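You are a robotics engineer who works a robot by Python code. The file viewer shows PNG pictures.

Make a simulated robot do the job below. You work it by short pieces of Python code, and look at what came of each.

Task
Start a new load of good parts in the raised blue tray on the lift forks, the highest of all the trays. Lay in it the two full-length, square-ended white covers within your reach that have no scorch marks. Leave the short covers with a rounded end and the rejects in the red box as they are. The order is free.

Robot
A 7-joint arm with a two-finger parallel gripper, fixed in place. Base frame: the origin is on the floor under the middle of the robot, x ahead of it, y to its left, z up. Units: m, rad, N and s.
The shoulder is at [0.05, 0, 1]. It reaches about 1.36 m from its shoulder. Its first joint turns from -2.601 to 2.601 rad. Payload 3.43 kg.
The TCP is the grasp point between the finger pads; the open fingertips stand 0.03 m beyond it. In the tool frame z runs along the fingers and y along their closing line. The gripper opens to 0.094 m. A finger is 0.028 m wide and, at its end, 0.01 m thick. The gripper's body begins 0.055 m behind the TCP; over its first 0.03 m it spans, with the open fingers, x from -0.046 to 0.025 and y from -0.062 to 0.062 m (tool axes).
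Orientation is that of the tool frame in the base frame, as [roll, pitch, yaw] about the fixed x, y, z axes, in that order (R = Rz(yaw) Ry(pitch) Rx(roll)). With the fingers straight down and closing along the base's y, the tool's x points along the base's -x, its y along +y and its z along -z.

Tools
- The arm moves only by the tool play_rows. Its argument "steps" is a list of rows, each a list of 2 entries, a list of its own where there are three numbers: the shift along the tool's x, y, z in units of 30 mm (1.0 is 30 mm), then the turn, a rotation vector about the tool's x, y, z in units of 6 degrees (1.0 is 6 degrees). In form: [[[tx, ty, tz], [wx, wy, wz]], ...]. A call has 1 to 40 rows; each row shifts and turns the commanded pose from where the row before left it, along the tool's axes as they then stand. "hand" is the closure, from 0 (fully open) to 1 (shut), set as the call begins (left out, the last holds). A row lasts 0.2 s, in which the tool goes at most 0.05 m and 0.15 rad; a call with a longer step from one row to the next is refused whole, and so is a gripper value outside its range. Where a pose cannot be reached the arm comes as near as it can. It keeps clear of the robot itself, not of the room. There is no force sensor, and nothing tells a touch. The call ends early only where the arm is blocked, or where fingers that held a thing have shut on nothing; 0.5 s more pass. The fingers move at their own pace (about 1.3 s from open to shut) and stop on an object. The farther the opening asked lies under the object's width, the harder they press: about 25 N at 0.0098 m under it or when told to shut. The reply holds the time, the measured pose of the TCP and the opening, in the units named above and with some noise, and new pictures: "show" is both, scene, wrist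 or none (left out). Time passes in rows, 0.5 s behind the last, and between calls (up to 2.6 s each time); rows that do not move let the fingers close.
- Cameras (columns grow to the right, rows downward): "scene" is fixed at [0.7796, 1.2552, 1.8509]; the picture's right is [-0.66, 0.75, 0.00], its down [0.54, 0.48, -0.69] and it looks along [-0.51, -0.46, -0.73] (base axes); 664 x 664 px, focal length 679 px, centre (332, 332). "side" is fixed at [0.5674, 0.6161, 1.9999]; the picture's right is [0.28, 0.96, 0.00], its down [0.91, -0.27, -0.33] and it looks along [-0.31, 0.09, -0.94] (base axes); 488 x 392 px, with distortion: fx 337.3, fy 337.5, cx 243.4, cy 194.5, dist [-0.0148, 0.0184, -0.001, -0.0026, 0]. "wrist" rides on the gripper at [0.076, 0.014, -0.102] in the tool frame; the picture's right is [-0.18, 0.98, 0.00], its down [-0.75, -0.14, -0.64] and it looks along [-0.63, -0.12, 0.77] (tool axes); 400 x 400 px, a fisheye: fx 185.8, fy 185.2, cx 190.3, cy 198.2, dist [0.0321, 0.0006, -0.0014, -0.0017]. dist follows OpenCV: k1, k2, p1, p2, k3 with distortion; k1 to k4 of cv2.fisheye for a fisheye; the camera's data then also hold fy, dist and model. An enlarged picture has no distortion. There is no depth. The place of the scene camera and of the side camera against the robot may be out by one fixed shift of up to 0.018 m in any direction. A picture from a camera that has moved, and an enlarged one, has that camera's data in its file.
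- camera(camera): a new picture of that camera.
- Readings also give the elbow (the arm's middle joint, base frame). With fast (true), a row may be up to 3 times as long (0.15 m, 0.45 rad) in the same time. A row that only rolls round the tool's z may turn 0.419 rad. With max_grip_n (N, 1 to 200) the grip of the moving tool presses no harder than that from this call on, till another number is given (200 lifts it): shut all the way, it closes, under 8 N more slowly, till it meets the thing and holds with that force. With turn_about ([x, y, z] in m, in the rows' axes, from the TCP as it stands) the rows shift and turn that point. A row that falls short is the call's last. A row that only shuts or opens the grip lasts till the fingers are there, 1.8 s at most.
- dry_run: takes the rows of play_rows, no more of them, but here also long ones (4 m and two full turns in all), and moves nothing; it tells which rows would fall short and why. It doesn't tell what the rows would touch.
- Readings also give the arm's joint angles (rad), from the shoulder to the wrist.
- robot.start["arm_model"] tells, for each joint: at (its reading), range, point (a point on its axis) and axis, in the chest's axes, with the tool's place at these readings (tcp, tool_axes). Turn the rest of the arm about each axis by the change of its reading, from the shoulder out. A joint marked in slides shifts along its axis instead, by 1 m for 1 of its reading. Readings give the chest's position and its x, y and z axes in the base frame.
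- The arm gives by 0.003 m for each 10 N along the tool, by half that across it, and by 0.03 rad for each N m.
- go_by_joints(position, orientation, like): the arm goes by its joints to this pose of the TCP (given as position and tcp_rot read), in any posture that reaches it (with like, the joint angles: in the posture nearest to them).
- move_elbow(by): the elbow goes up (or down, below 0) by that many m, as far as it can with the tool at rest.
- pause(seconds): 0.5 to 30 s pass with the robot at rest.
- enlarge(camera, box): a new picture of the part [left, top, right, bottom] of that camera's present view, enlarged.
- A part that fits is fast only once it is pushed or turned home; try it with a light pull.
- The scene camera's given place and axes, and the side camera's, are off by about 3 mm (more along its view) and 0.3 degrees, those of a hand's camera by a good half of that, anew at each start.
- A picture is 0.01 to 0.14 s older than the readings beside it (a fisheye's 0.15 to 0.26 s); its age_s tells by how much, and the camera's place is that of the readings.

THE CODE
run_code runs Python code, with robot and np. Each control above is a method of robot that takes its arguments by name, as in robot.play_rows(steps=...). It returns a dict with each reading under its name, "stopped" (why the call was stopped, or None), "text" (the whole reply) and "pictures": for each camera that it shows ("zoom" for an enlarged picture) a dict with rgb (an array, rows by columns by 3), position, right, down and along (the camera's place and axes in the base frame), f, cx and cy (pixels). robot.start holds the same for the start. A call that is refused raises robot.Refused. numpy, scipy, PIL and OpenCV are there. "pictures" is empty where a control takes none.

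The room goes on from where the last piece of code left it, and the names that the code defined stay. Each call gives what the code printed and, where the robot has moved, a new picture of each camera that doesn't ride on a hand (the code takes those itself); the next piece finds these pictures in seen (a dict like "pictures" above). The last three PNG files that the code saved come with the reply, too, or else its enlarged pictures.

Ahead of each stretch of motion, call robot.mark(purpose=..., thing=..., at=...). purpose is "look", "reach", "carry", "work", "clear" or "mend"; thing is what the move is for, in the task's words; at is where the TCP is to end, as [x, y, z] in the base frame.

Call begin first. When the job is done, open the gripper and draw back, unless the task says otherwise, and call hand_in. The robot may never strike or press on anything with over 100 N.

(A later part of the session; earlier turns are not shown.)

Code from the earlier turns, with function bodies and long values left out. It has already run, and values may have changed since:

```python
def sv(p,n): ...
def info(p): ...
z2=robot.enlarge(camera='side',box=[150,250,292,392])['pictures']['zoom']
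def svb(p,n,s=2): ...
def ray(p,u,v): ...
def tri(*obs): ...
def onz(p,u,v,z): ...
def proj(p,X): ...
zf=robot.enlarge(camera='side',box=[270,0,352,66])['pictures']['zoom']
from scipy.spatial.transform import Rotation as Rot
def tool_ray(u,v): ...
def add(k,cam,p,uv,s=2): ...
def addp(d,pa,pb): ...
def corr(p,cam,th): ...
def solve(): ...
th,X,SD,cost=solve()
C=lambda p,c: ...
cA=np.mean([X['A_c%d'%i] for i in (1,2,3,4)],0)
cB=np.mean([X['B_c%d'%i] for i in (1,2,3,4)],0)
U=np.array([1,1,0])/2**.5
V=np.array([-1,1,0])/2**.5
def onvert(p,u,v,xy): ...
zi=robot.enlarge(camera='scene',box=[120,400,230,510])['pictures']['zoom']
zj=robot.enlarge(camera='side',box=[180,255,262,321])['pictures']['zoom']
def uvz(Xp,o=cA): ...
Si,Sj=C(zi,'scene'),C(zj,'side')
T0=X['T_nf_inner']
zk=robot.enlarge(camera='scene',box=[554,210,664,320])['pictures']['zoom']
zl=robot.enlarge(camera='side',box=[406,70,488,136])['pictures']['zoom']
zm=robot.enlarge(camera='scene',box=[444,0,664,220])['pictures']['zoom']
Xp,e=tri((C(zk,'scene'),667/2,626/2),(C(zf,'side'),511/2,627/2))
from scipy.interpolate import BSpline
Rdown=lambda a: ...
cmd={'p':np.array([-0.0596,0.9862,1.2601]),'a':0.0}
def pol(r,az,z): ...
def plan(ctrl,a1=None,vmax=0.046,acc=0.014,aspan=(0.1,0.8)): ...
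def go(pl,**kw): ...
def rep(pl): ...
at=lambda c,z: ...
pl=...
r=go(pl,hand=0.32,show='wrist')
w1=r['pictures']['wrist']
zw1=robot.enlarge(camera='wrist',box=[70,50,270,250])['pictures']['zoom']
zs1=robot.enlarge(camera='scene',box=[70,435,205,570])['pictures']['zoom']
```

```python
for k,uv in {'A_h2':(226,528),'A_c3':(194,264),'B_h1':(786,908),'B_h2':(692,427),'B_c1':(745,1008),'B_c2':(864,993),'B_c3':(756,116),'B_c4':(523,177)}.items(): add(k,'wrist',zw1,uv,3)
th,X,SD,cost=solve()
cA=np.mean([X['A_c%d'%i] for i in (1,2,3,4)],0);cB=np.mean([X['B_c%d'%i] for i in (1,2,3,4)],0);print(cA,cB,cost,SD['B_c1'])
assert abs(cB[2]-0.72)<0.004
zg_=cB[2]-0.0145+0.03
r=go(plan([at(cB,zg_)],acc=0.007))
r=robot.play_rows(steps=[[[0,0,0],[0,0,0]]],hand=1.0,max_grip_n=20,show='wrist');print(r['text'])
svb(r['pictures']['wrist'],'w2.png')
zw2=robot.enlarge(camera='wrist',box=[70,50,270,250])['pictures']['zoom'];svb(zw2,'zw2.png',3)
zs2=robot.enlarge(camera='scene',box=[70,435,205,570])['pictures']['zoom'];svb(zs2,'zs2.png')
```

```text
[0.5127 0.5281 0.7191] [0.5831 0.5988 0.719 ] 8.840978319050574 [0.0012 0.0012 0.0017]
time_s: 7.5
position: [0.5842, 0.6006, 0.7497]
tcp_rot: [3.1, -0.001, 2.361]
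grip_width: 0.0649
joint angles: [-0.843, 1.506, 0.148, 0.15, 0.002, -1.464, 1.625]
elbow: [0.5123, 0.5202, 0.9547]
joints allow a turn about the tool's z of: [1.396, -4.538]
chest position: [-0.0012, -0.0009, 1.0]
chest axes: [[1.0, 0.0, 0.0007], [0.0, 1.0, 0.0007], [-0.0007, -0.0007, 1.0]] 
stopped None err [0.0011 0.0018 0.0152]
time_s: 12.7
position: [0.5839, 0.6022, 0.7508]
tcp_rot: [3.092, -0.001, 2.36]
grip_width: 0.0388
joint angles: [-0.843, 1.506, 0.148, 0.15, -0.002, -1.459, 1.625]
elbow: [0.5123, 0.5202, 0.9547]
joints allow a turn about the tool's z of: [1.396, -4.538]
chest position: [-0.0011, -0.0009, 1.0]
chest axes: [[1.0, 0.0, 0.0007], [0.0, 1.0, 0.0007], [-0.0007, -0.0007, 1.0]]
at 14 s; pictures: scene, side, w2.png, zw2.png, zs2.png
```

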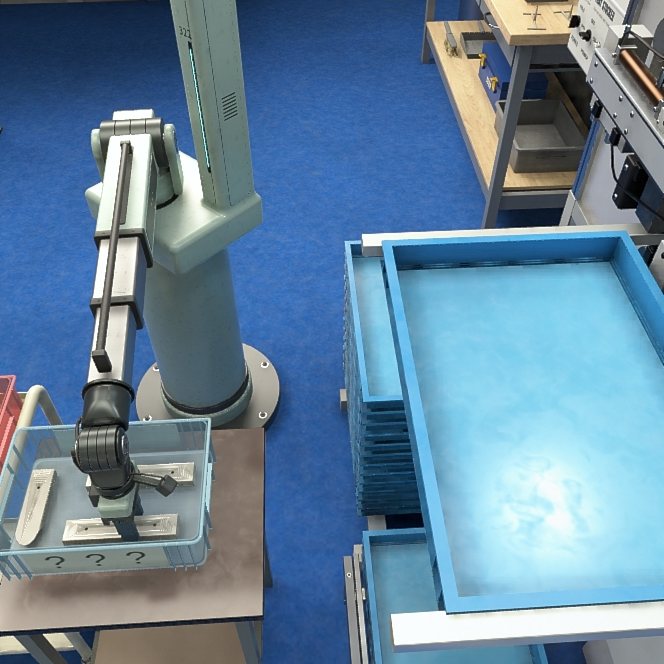

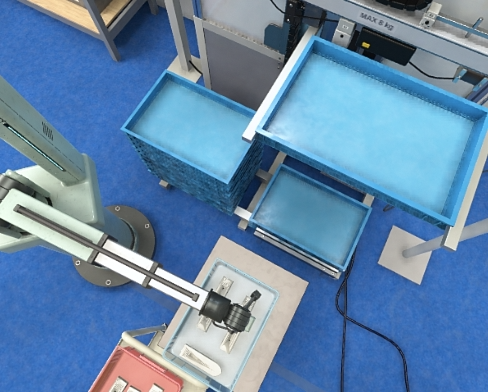

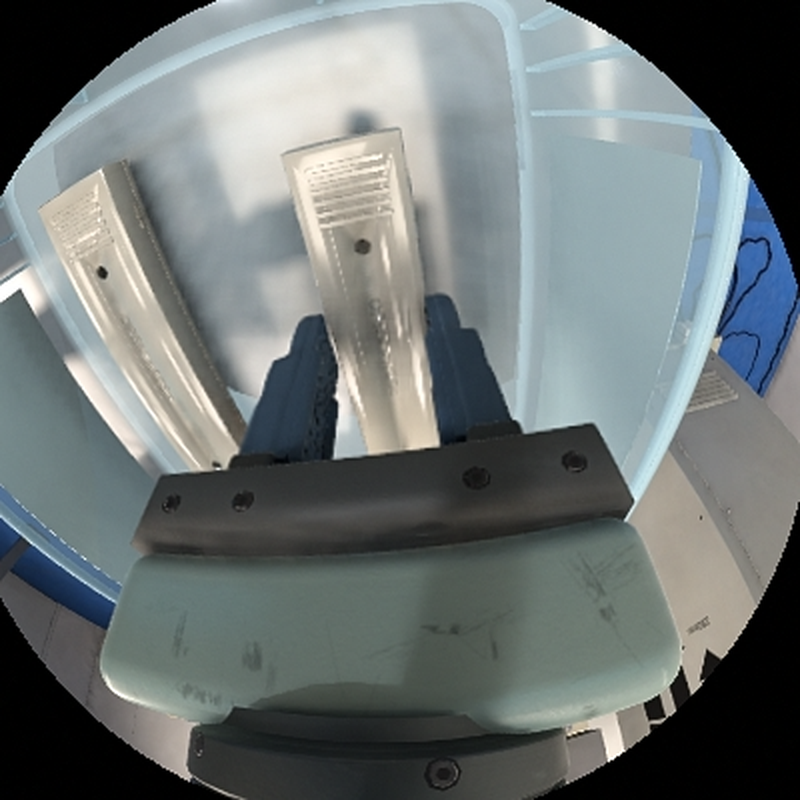

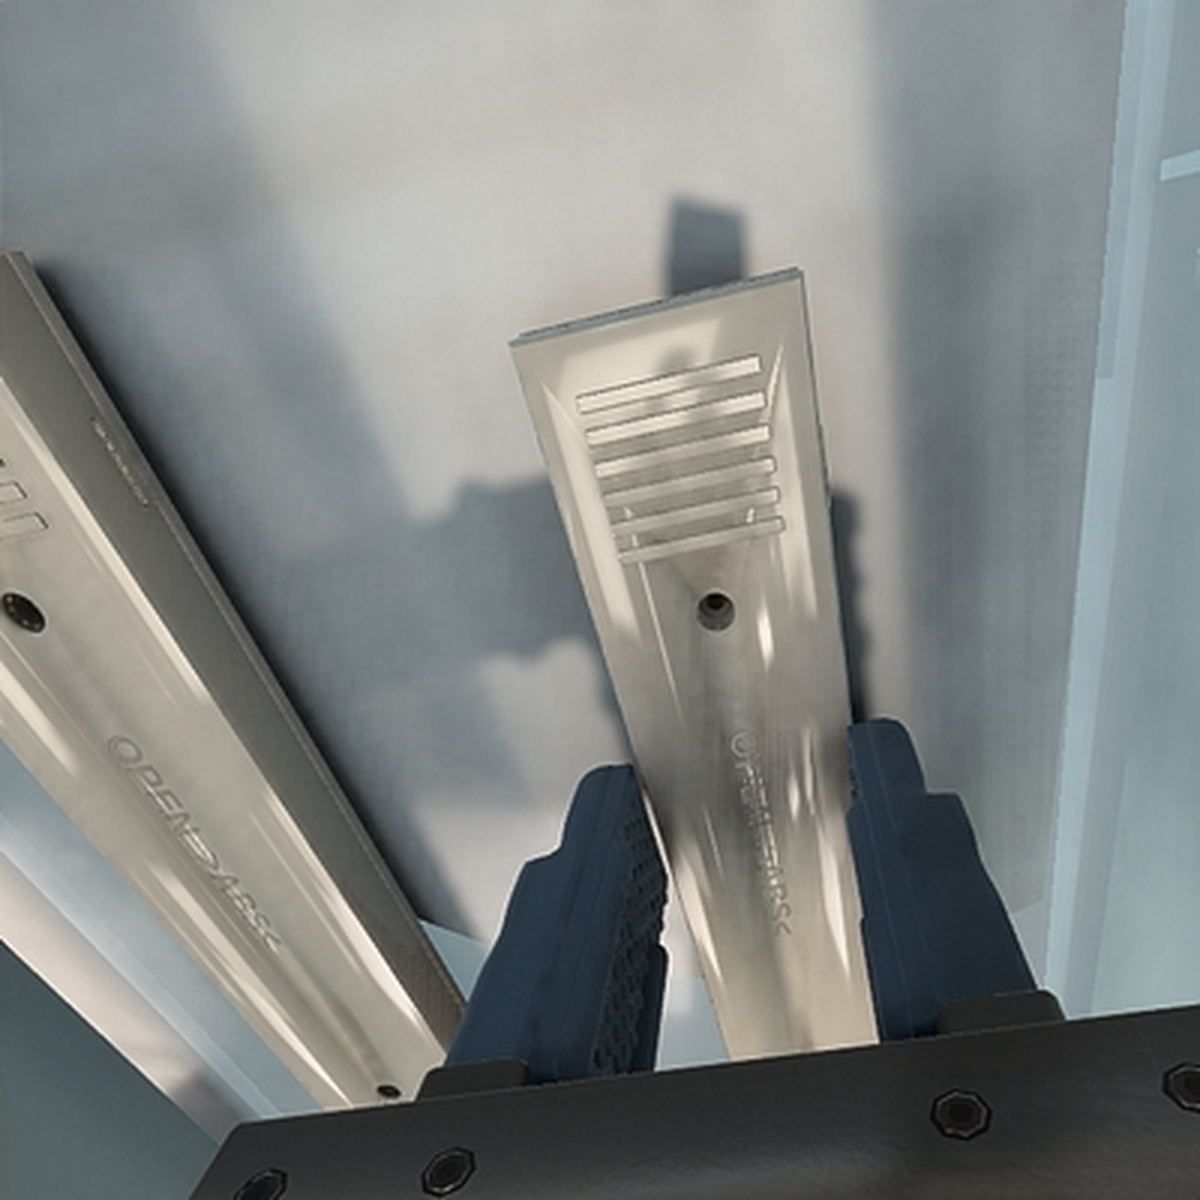

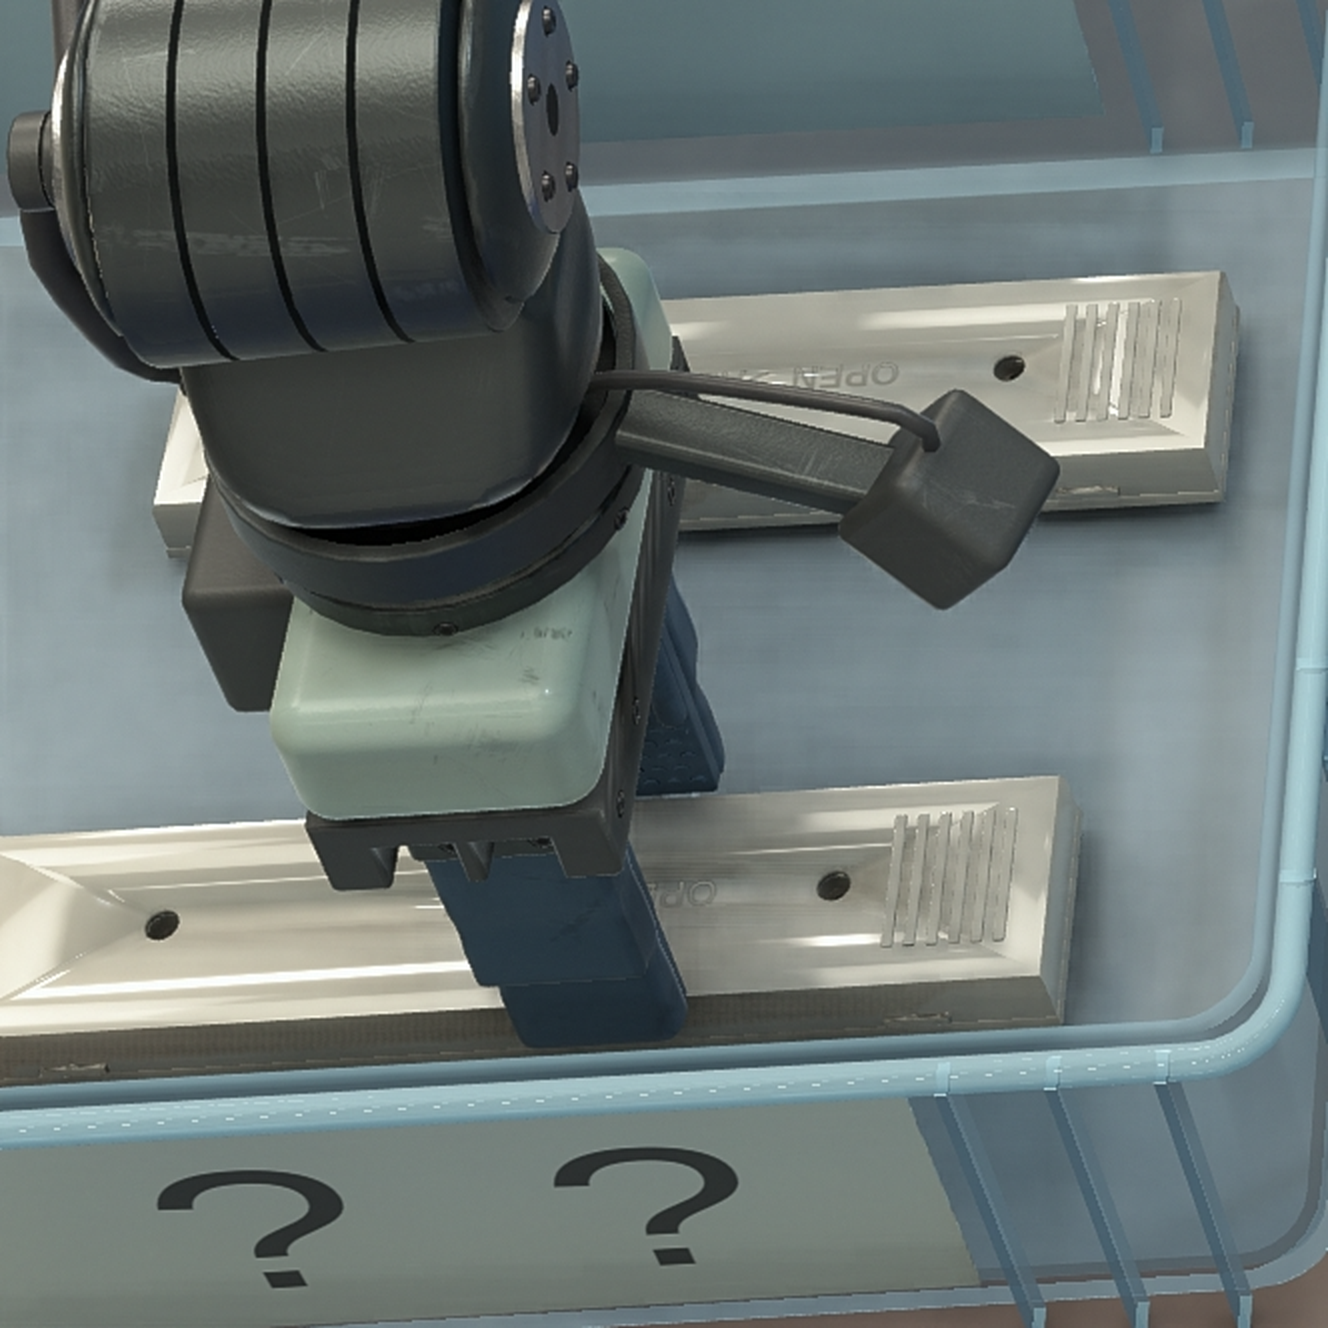

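```python
W,S=C(zw2,'wrist'),C(zs2,'scene')
for nm,a,b in [('B_h2',(716,611),(834,885)),('B_c3',(800,277),(1041,977)),('B_c4',(511,345),(1060,777)),('A_h2',(24,611),(1009,368))]:
    Xp,e=tri((W,a[0]/3,a[1]/3),(S,b[0]/2,b[1]/2));print(nm,uvz(Xp,X[nm]),np.round(e,4))
print('B_h1',uvz(onz(S,161/2,925/2,X['B_h1'][2]),X['B_h1']))
Rr=Rot.from_euler('xyz',r['tcp_rot']).as_matrix()
for s in(-1,1):print('tip',uvz(np.array(r['position'])+Rr@np.array([0,s*r['grip_width']/2,0.03]),cB))
zq=robot.enlarge(camera='side',box=[180,280,280,360])['pictures']['zoom'];svb(zq,'zq.png')
```

```text
B_h2 [ 0.005  -0.0224  0.7177] [0.001 0.001]
B_c3 [ 0.0051 -0.022   0.716 ] [0.0007 0.0007]
B_c4 [ 0.0033 -0.0223  0.7133] [0.0001 0.0001]
A_h2 [0.002  0.0002 0.7243] [0.0011 0.0011]
B_h1 [ 0.0066 -0.0212  0.7193]
tip [-0.0149  0.0018  0.7199]
tip [0.0238 0.002  0.7218]
at 16 s; pictures: zq.png
```

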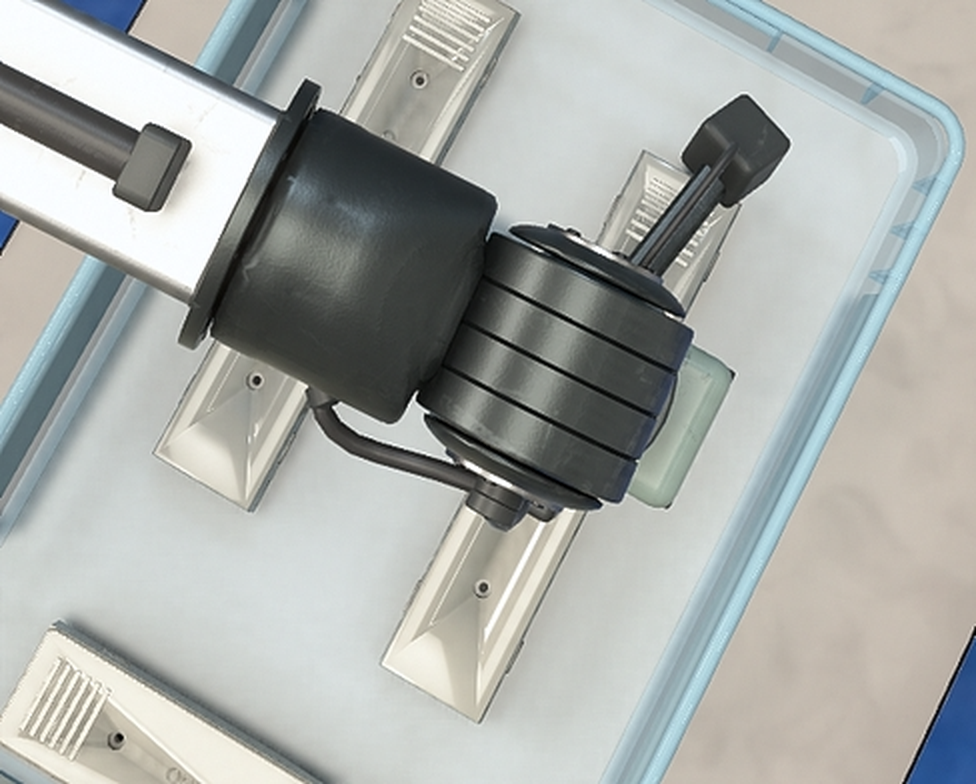

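```python
cB2=cB+0.0065*U-0.0215*V
robot.mark(purpose='mend',thing='first full-length white cover',at=at(cB2,zg_).tolist())
r=go(plan([at(cB+0.002*U,0.76)],acc=0.016))
r=go(plan([at(cB2,0.76)],acc=0.008),hand=0.22)
zw3=robot.enlarge(camera='wrist',box=[70,50,270,250])['pictures']['zoom'];svb(zw3,'zw3.png',3)
zs3=robot.enlarge(camera='scene',box=[55,435,190,570])['pictures']['zoom'];svb(zs3,'zs3.png')
for k in X:
    if k[0] in 'B':print(k,3*proj(C(zw3,'wrist'),X[k]+cB2-cB),2*proj(C(zs3,'scene'),X[k]+cB2-cB))
```

```text
time_s: 17.1
position: [0.5855, 0.6006, 0.7594]
tcp_rot: [-3.139, -0.004, 2.36]
grip_width: 0.0091
joint angles: [-0.843, 1.52, 0.152, 0.154, 0.003, -1.522, 1.625]
elbow: [0.5167, 0.5268, 0.9646]
joints allow a turn about the tool's z of: [1.396, -4.538]
chest position: [0.0001, -0.0001, 1.0006]
chest axes: [[1.0, 0.0, 0.0], [0.0, 1.0, 0.0], [0.0, 0.0, 1.0]] 
stopped None err [ 0.0009  0.0004 -0.0006]
time_s: 18.2
position: [0.6042, 0.5882, 0.7587]
tcp_rot: [-3.139, -0.004, 2.36]
grip_width: 0.0718
joint angles: [-0.815, 1.52, 0.154, 0.155, 0.003, -1.522, 1.597]
elbow: [0.5329, 0.5156, 0.9657]
joints allow a turn about the tool's z of: [1.396, -4.538]
chest position: [0.0001, -0.0001, 1.0006]
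chest axes: [[1.0, 0.0, 0.0], [0.0, 1.0, 0.0], [0.0, 0.0, 1.0]] 
stopped None err [ 0.0013  0.     -0.0013]
B_h1 [[794.184  985.5027]] [[306.92   924.5309]]
B_h2 [[682.3444 440.354 ]] [[977.816  887.0809]]
B_c1 [[ 746.8839 1088.9806]] [[112.4156 837.8662]]
B_c2 [[ 883.5188 1073.6126]] [[  65.5766 1041.2062]]
B_c3 [[763.6934  40.5679]] [[1183.5863  977.6369]]
B_c4 [[464.3012 123.7863]] [[1204.6297  777.7743]]
at 18 s; pictures: scene, side, zw3.png, zs3.png
```

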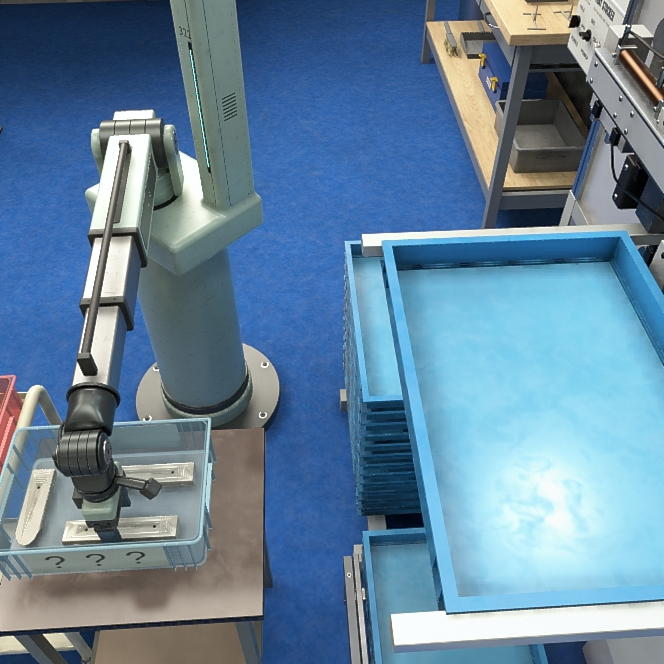

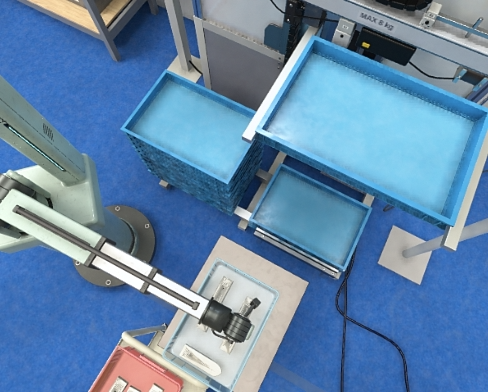

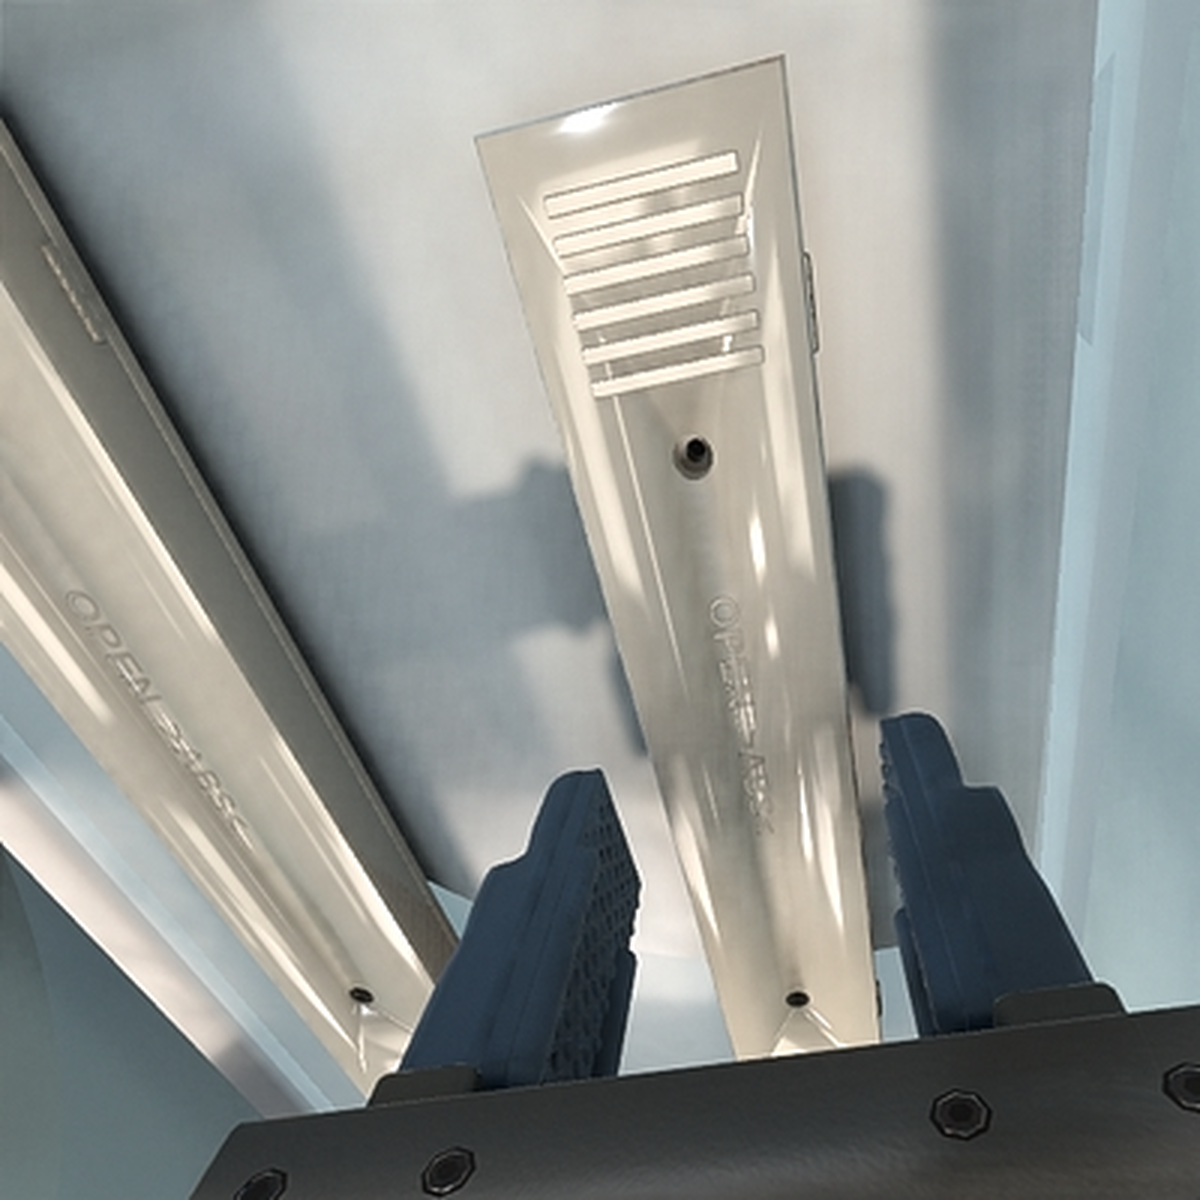

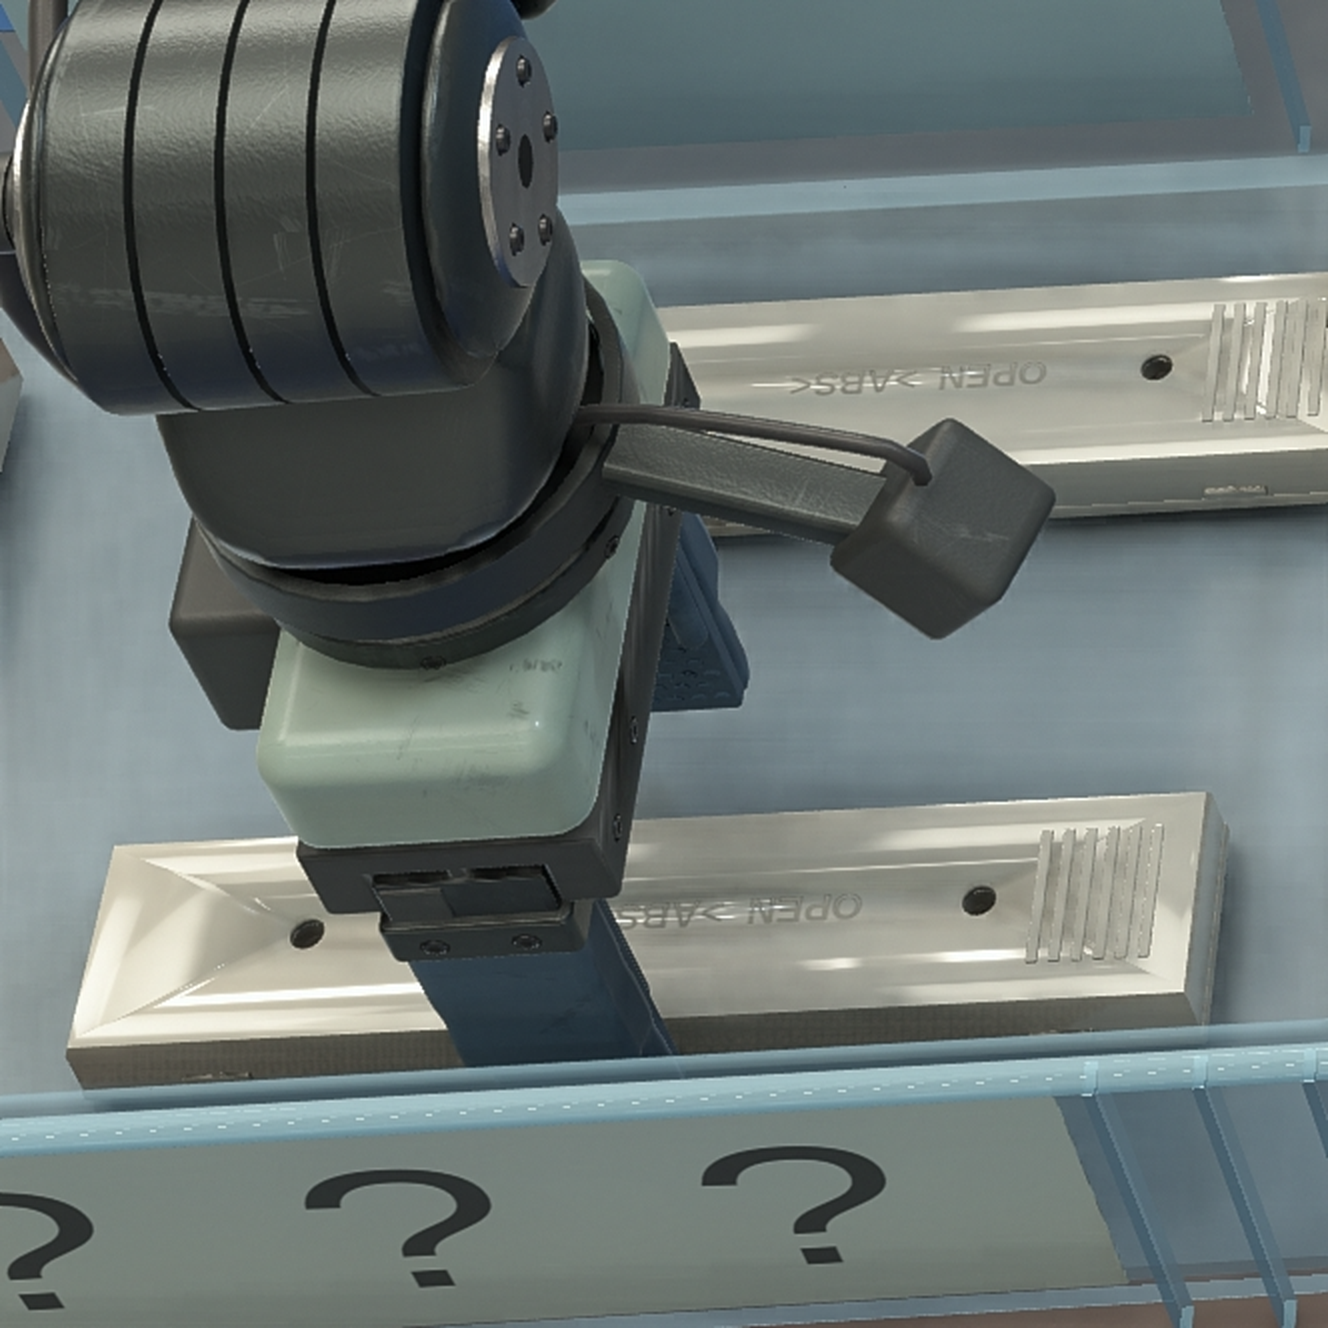

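```python
cB2=cB2+0.0018*U
r=go(plan([at(cB2,zg_+0.0005)],acc=0.006))
ZERO=[[[0,0,0],[0,0,0]]]
if abs(r['position'][2]-cmd['p'][2])<0.003:
    r=robot.play_rows(steps=ZERO,hand=1.0,max_grip_n=20);print(r['text'])
zw4=robot.enlarge(camera='wrist',box=[70,50,270,250])['pictures']['zoom'];svb(zw4,'zw4.png',3)
zs4=robot.enlarge(camera='scene',box=[55,435,190,570])['pictures']['zoom'];svb(zs4,'zs4.png')
```

```text
time_s: 19.2
position: [0.6045, 0.589, 0.735]
tcp_rot: [-3.139, -0.004, 2.36]
grip_width: 0.0734
joint angles: [-0.815, 1.491, 0.155, 0.155, 0.003, -1.492, 1.597]
elbow: [0.5369, 0.5154, 0.9421]
joints allow a turn about the tool's z of: [1.396, -4.538]
chest position: [0.0001, -0.0001, 1.0006]
chest axes: [[1.0, 0.0, 0.0], [0.0, 1.0, 0.0], [0.0, 0.0, 1.0]] 
stopped None err [ 0.0003 -0.0005  0.    ]
time_s: 20.8
position: [0.6046, 0.589, 0.7351]
tcp_rot: [-3.139, -0.004, 2.36]
grip_width: 0.0416
joint angles: [-0.815, 1.491, 0.155, 0.155, 0.003, -1.491, 1.597]
elbow: [0.5369, 0.5154, 0.9421]
joints allow a turn about the tool's z of: [1.396, -4.538]
chest position: [0.0001, -0.0001, 1.0006]
chest axes: [[1.0, 0.0, 0.0], [0.0, 1.0, 0.0], [0.0, 0.0, 1.0]]
at 21 s; pictures: scene, side, zw4.png, zs4.png
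```

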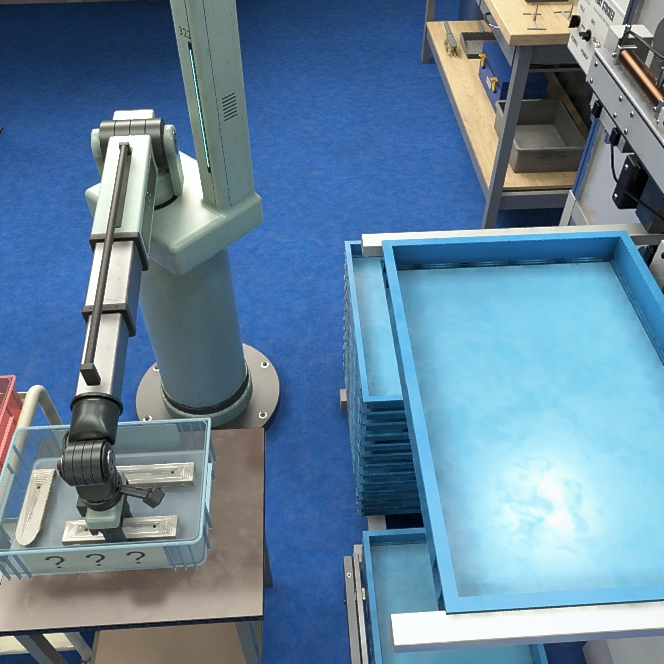

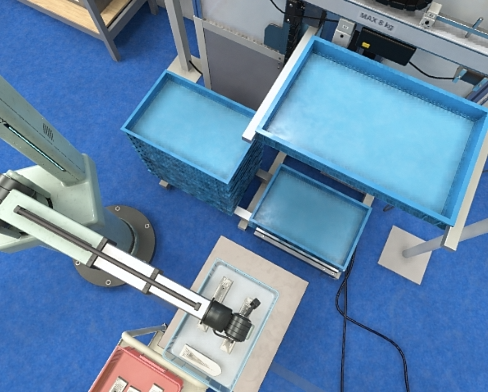

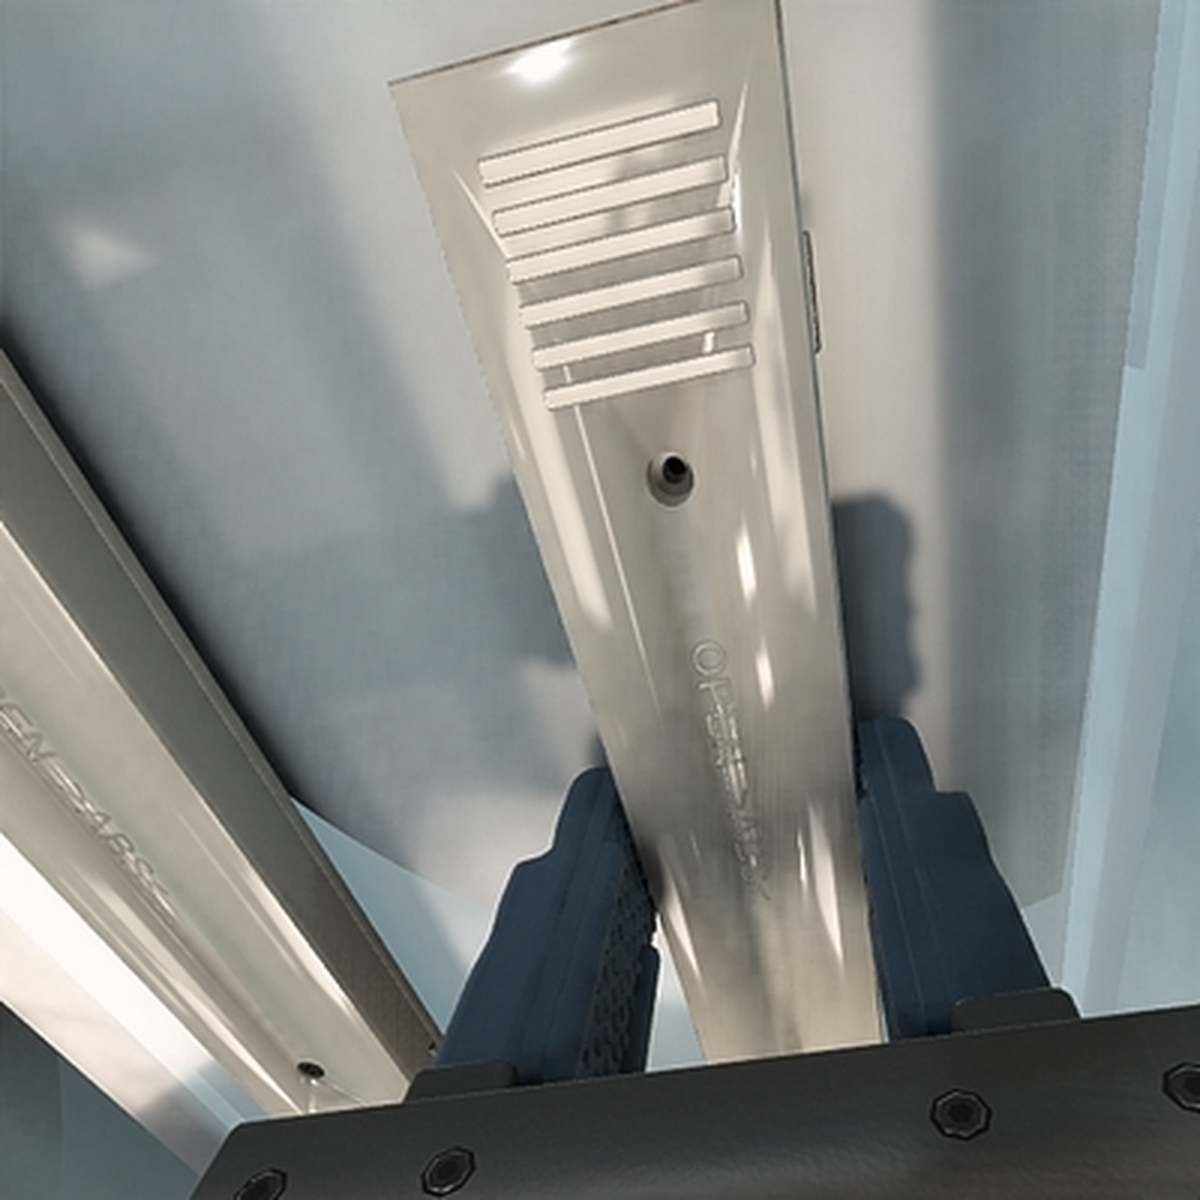

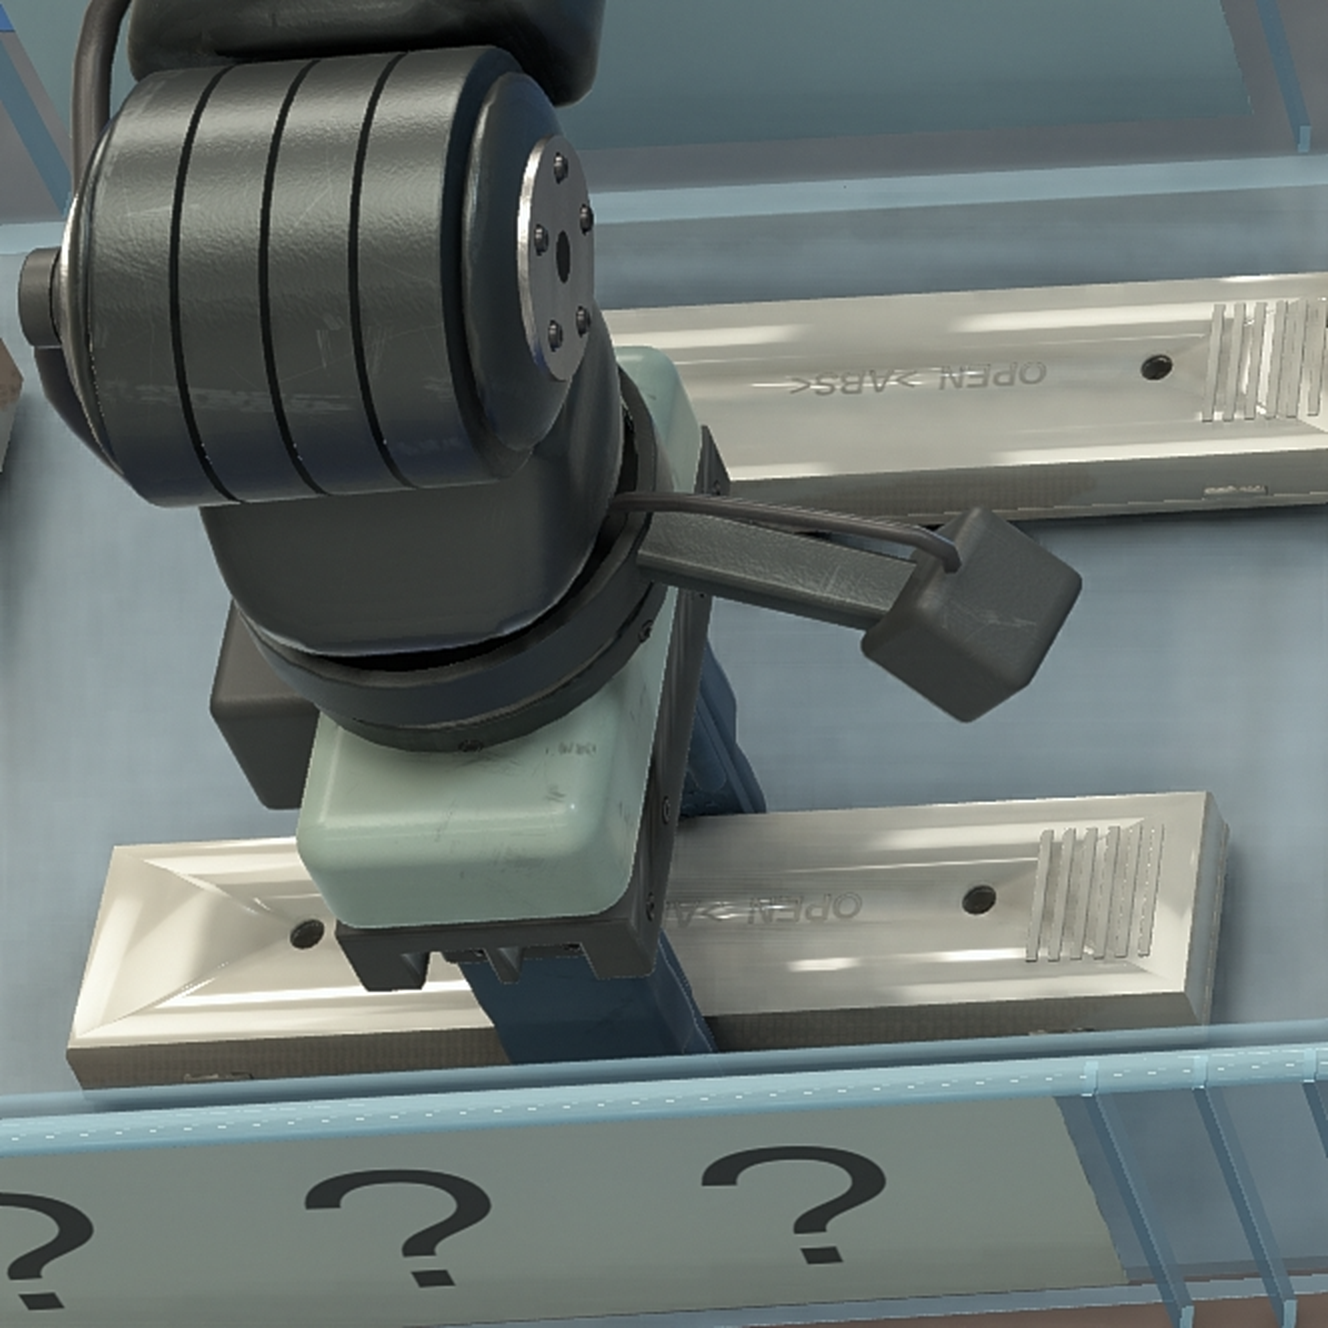

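```python
T0=X['T_nf_inner'];tr=lambda u,v,z:at(T0+u*U+v*V,z)
Xp,e=tri((C(zk,'scene'),667/2,626/2),(C(zf,'side'),511/2,627/2));zfloor=Xp[2];print(T0,zfloor)
pl=plan([at(cB2,0.85),at(cB2,0.98),tr(0.25,-0.31,1.17),tr(0.26,-0.16,1.245),tr(0.235,-0.03,1.252),tr(0.18,0.075,1.252),tr(0.12,0.15,1.25),tr(0.12,0.15,1.205)],acc=0.011)
print(len(pl[0]));rep(pl);print(robot.dry_run(steps=pl[0])['text'])
```

```text
[0.1344 0.7962 1.1858] 1.1412466599720525
27
[0.6042 0.5895 0.7414] tray [ 0.1861 -0.4784] box [ 0.1081 -0.0218] zlim 1.177
[0.6042 0.5895 0.7583] tray [ 0.1861 -0.4784] box [ 0.1081 -0.0217] zlim 1.177
[0.6042 0.5896 0.7859] tray [ 0.1861 -0.4783] box [ 0.1081 -0.0216] zlim 1.177
[0.6039 0.5901 0.8241] tray [ 0.1863 -0.4777] box [ 0.1083 -0.0211] zlim 1.177
[0.603  0.5922 0.8684] tray [ 0.1872 -0.4755] box [ 0.1092 -0.0189] zlim 1.178
[0.6006 0.5975 0.9124] tray [ 0.1892 -0.4702] box [ 0.1112 -0.0135] zlim 1.179
[0.5959 0.6079 0.9552] tray [ 0.1932 -0.4595] box [ 0.1152 -0.0029] zlim 1.181
[0.5885 0.6244 0.9956] tray [ 0.1997 -0.4425] box [0.1217 0.0141] zlim 1.184
[0.5786 0.6459 1.0331] tray [ 0.2079 -0.4204] box [0.1299 0.0363] zlim 1.189
[0.5669 0.6705 1.0681] tray [ 0.217  -0.3947] box [0.139 0.062] zlim 1.195
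[0.5533 0.6973 1.1008] tray [ 0.2264 -0.3662] box [0.1484 0.0905] zlim 1.201
[0.5379 0.7255 1.1313] tray [ 0.2354 -0.3353] box [0.1574 0.1213] zlim 1.207
[0.5201 0.7546 1.1597] tray [ 0.2434 -0.3022] box [0.1654 0.1545] zlim 1.214
[0.4994 0.7842 1.1853] tray [ 0.2497 -0.2666] box [0.1717 0.1901] zlim 1.221
[0.4753 0.814  1.2076] tray [ 0.2537 -0.2284] box [0.1757 0.2282] zlim 1.228
[0.4475 0.8436 1.2255] tray [ 0.2549 -0.1879] box [0.1769 0.2688] zlim 1.235
[0.4161 0.8721 1.2384] tray [ 0.2529 -0.1455] box [0.1749 0.3111] zlim 1.241
[0.3815 0.8987 1.2462] tray [ 0.2473 -0.1022] box [0.1693 0.3544] zlim 1.246
[0.3442 0.9224 1.2499] tray [ 0.2377 -0.0591] box [0.1597 0.3975] zlim 1.251
[0.3046 0.9423 1.2513] tray [ 0.2238 -0.017 ] box [0.1458 0.4396] zlim 1.255
[0.2632 0.958  1.2518] tray [0.2055 0.0234] box [0.1275 0.48  ] zlim 1.257
[0.2204 0.9696 1.2517] tray [0.1835 0.0619] box [0.1055 0.5185] zlim 1.259
[0.1768 0.9781 1.2507] tray [0.1587 0.0986] box [0.0807 0.5553] zlim 1.260
[0.1398 0.9837 1.244 ] tray [0.1365 0.1288] box [0.0585 0.5854] zlim 1.260
[0.1186 0.9864 1.2274] tray [0.1234 0.1457] box [0.0454 0.6023] zlim 1.261
[0.1135 0.987  1.2114] tray [0.1202 0.1497] box [0.0422 0.6064] zlim 1.261
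[0.1131 0.9871 1.205 ] tray [0.12 0.15] box [0.042  0.6066] zlim 1.261
every row is in reach
at 21 s; pictures: scene, side
```

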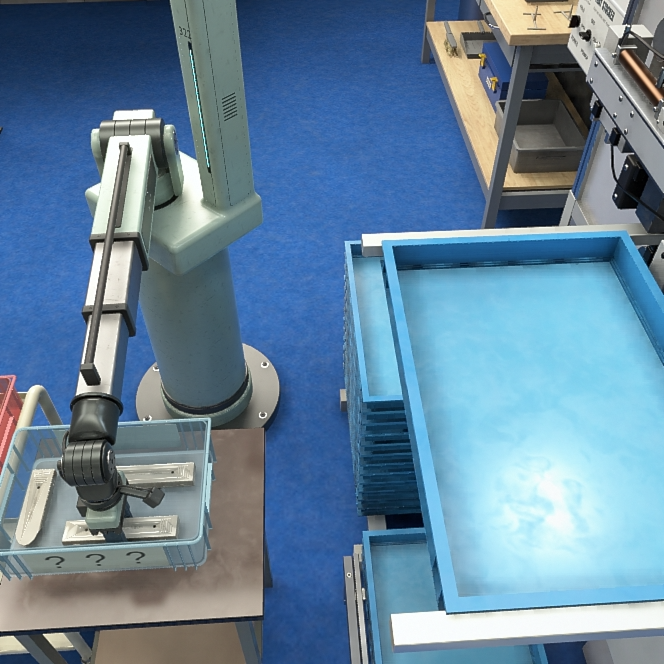

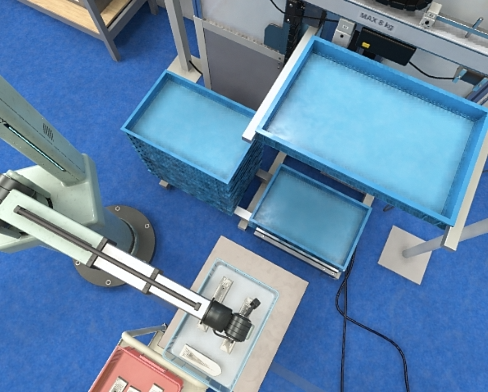

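```python
pl=plan([at(cB2,0.85),at(cB2,0.98),tr(0.265,-0.31,1.175),tr(0.28,-0.16,1.25),tr(0.245,-0.03,1.255),tr(0.18,0.08,1.254),tr(0.12,0.155,1.25),tr(0.12,0.155,1.195)],acc=0.011)
t=robot.dry_run(steps=pl[0])['text'];print(t)
assert 'every row is in reach' in t
robot.mark(purpose='carry',thing='first full-length white cover',at=tr(0.12,0.155,1.175).tolist())
r=go(pl,show='wrist');svb(r['pictures']['wrist'],'w5.png')
zw5=robot.enlarge(camera='wrist',box=[70,50,270,250])['pictures']['zoom'];svb(zw5,'zw5.png',3)
c=proj(C(robot.start['pictures']['scene'],'scene'),cmd['p'])[0];print(c)
bx=[int(c[0]-100),int(c[1]-110),int(c[0]+100),int(c[1]+90)]
zs5=robot.enlarge(camera='scene',box=bx)['pictures']['zoom'];svb(zs5,'zs5.png')
```

```text
every row is in reach
time_s: 26.6
position: [0.1087, 0.9911, 1.1941]
tcp_rot: [-3.139, 0.001, 2.36]
grip_width: 0.0416
joint angles: [-1.511, 1.95, 0.284, 0.284, 0.002, -1.95, 2.295]
elbow: [0.1021, 0.8983, 1.3581]
joints allow a turn about the tool's z of: [0.698, -2.269]
chest position: [0.0001, -0.0001, 1.0006]
chest axes: [[1.0, 0.0, 0.0], [0.0, 1.0, 0.0], [0.0, 0.0, 1.0]] 
stopped None err [-0.0009  0.0005 -0.0009]
[515.9975 292.6965]
at 27 s; pictures: scene, side, w5.png, zw5.png, zs5.png
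```

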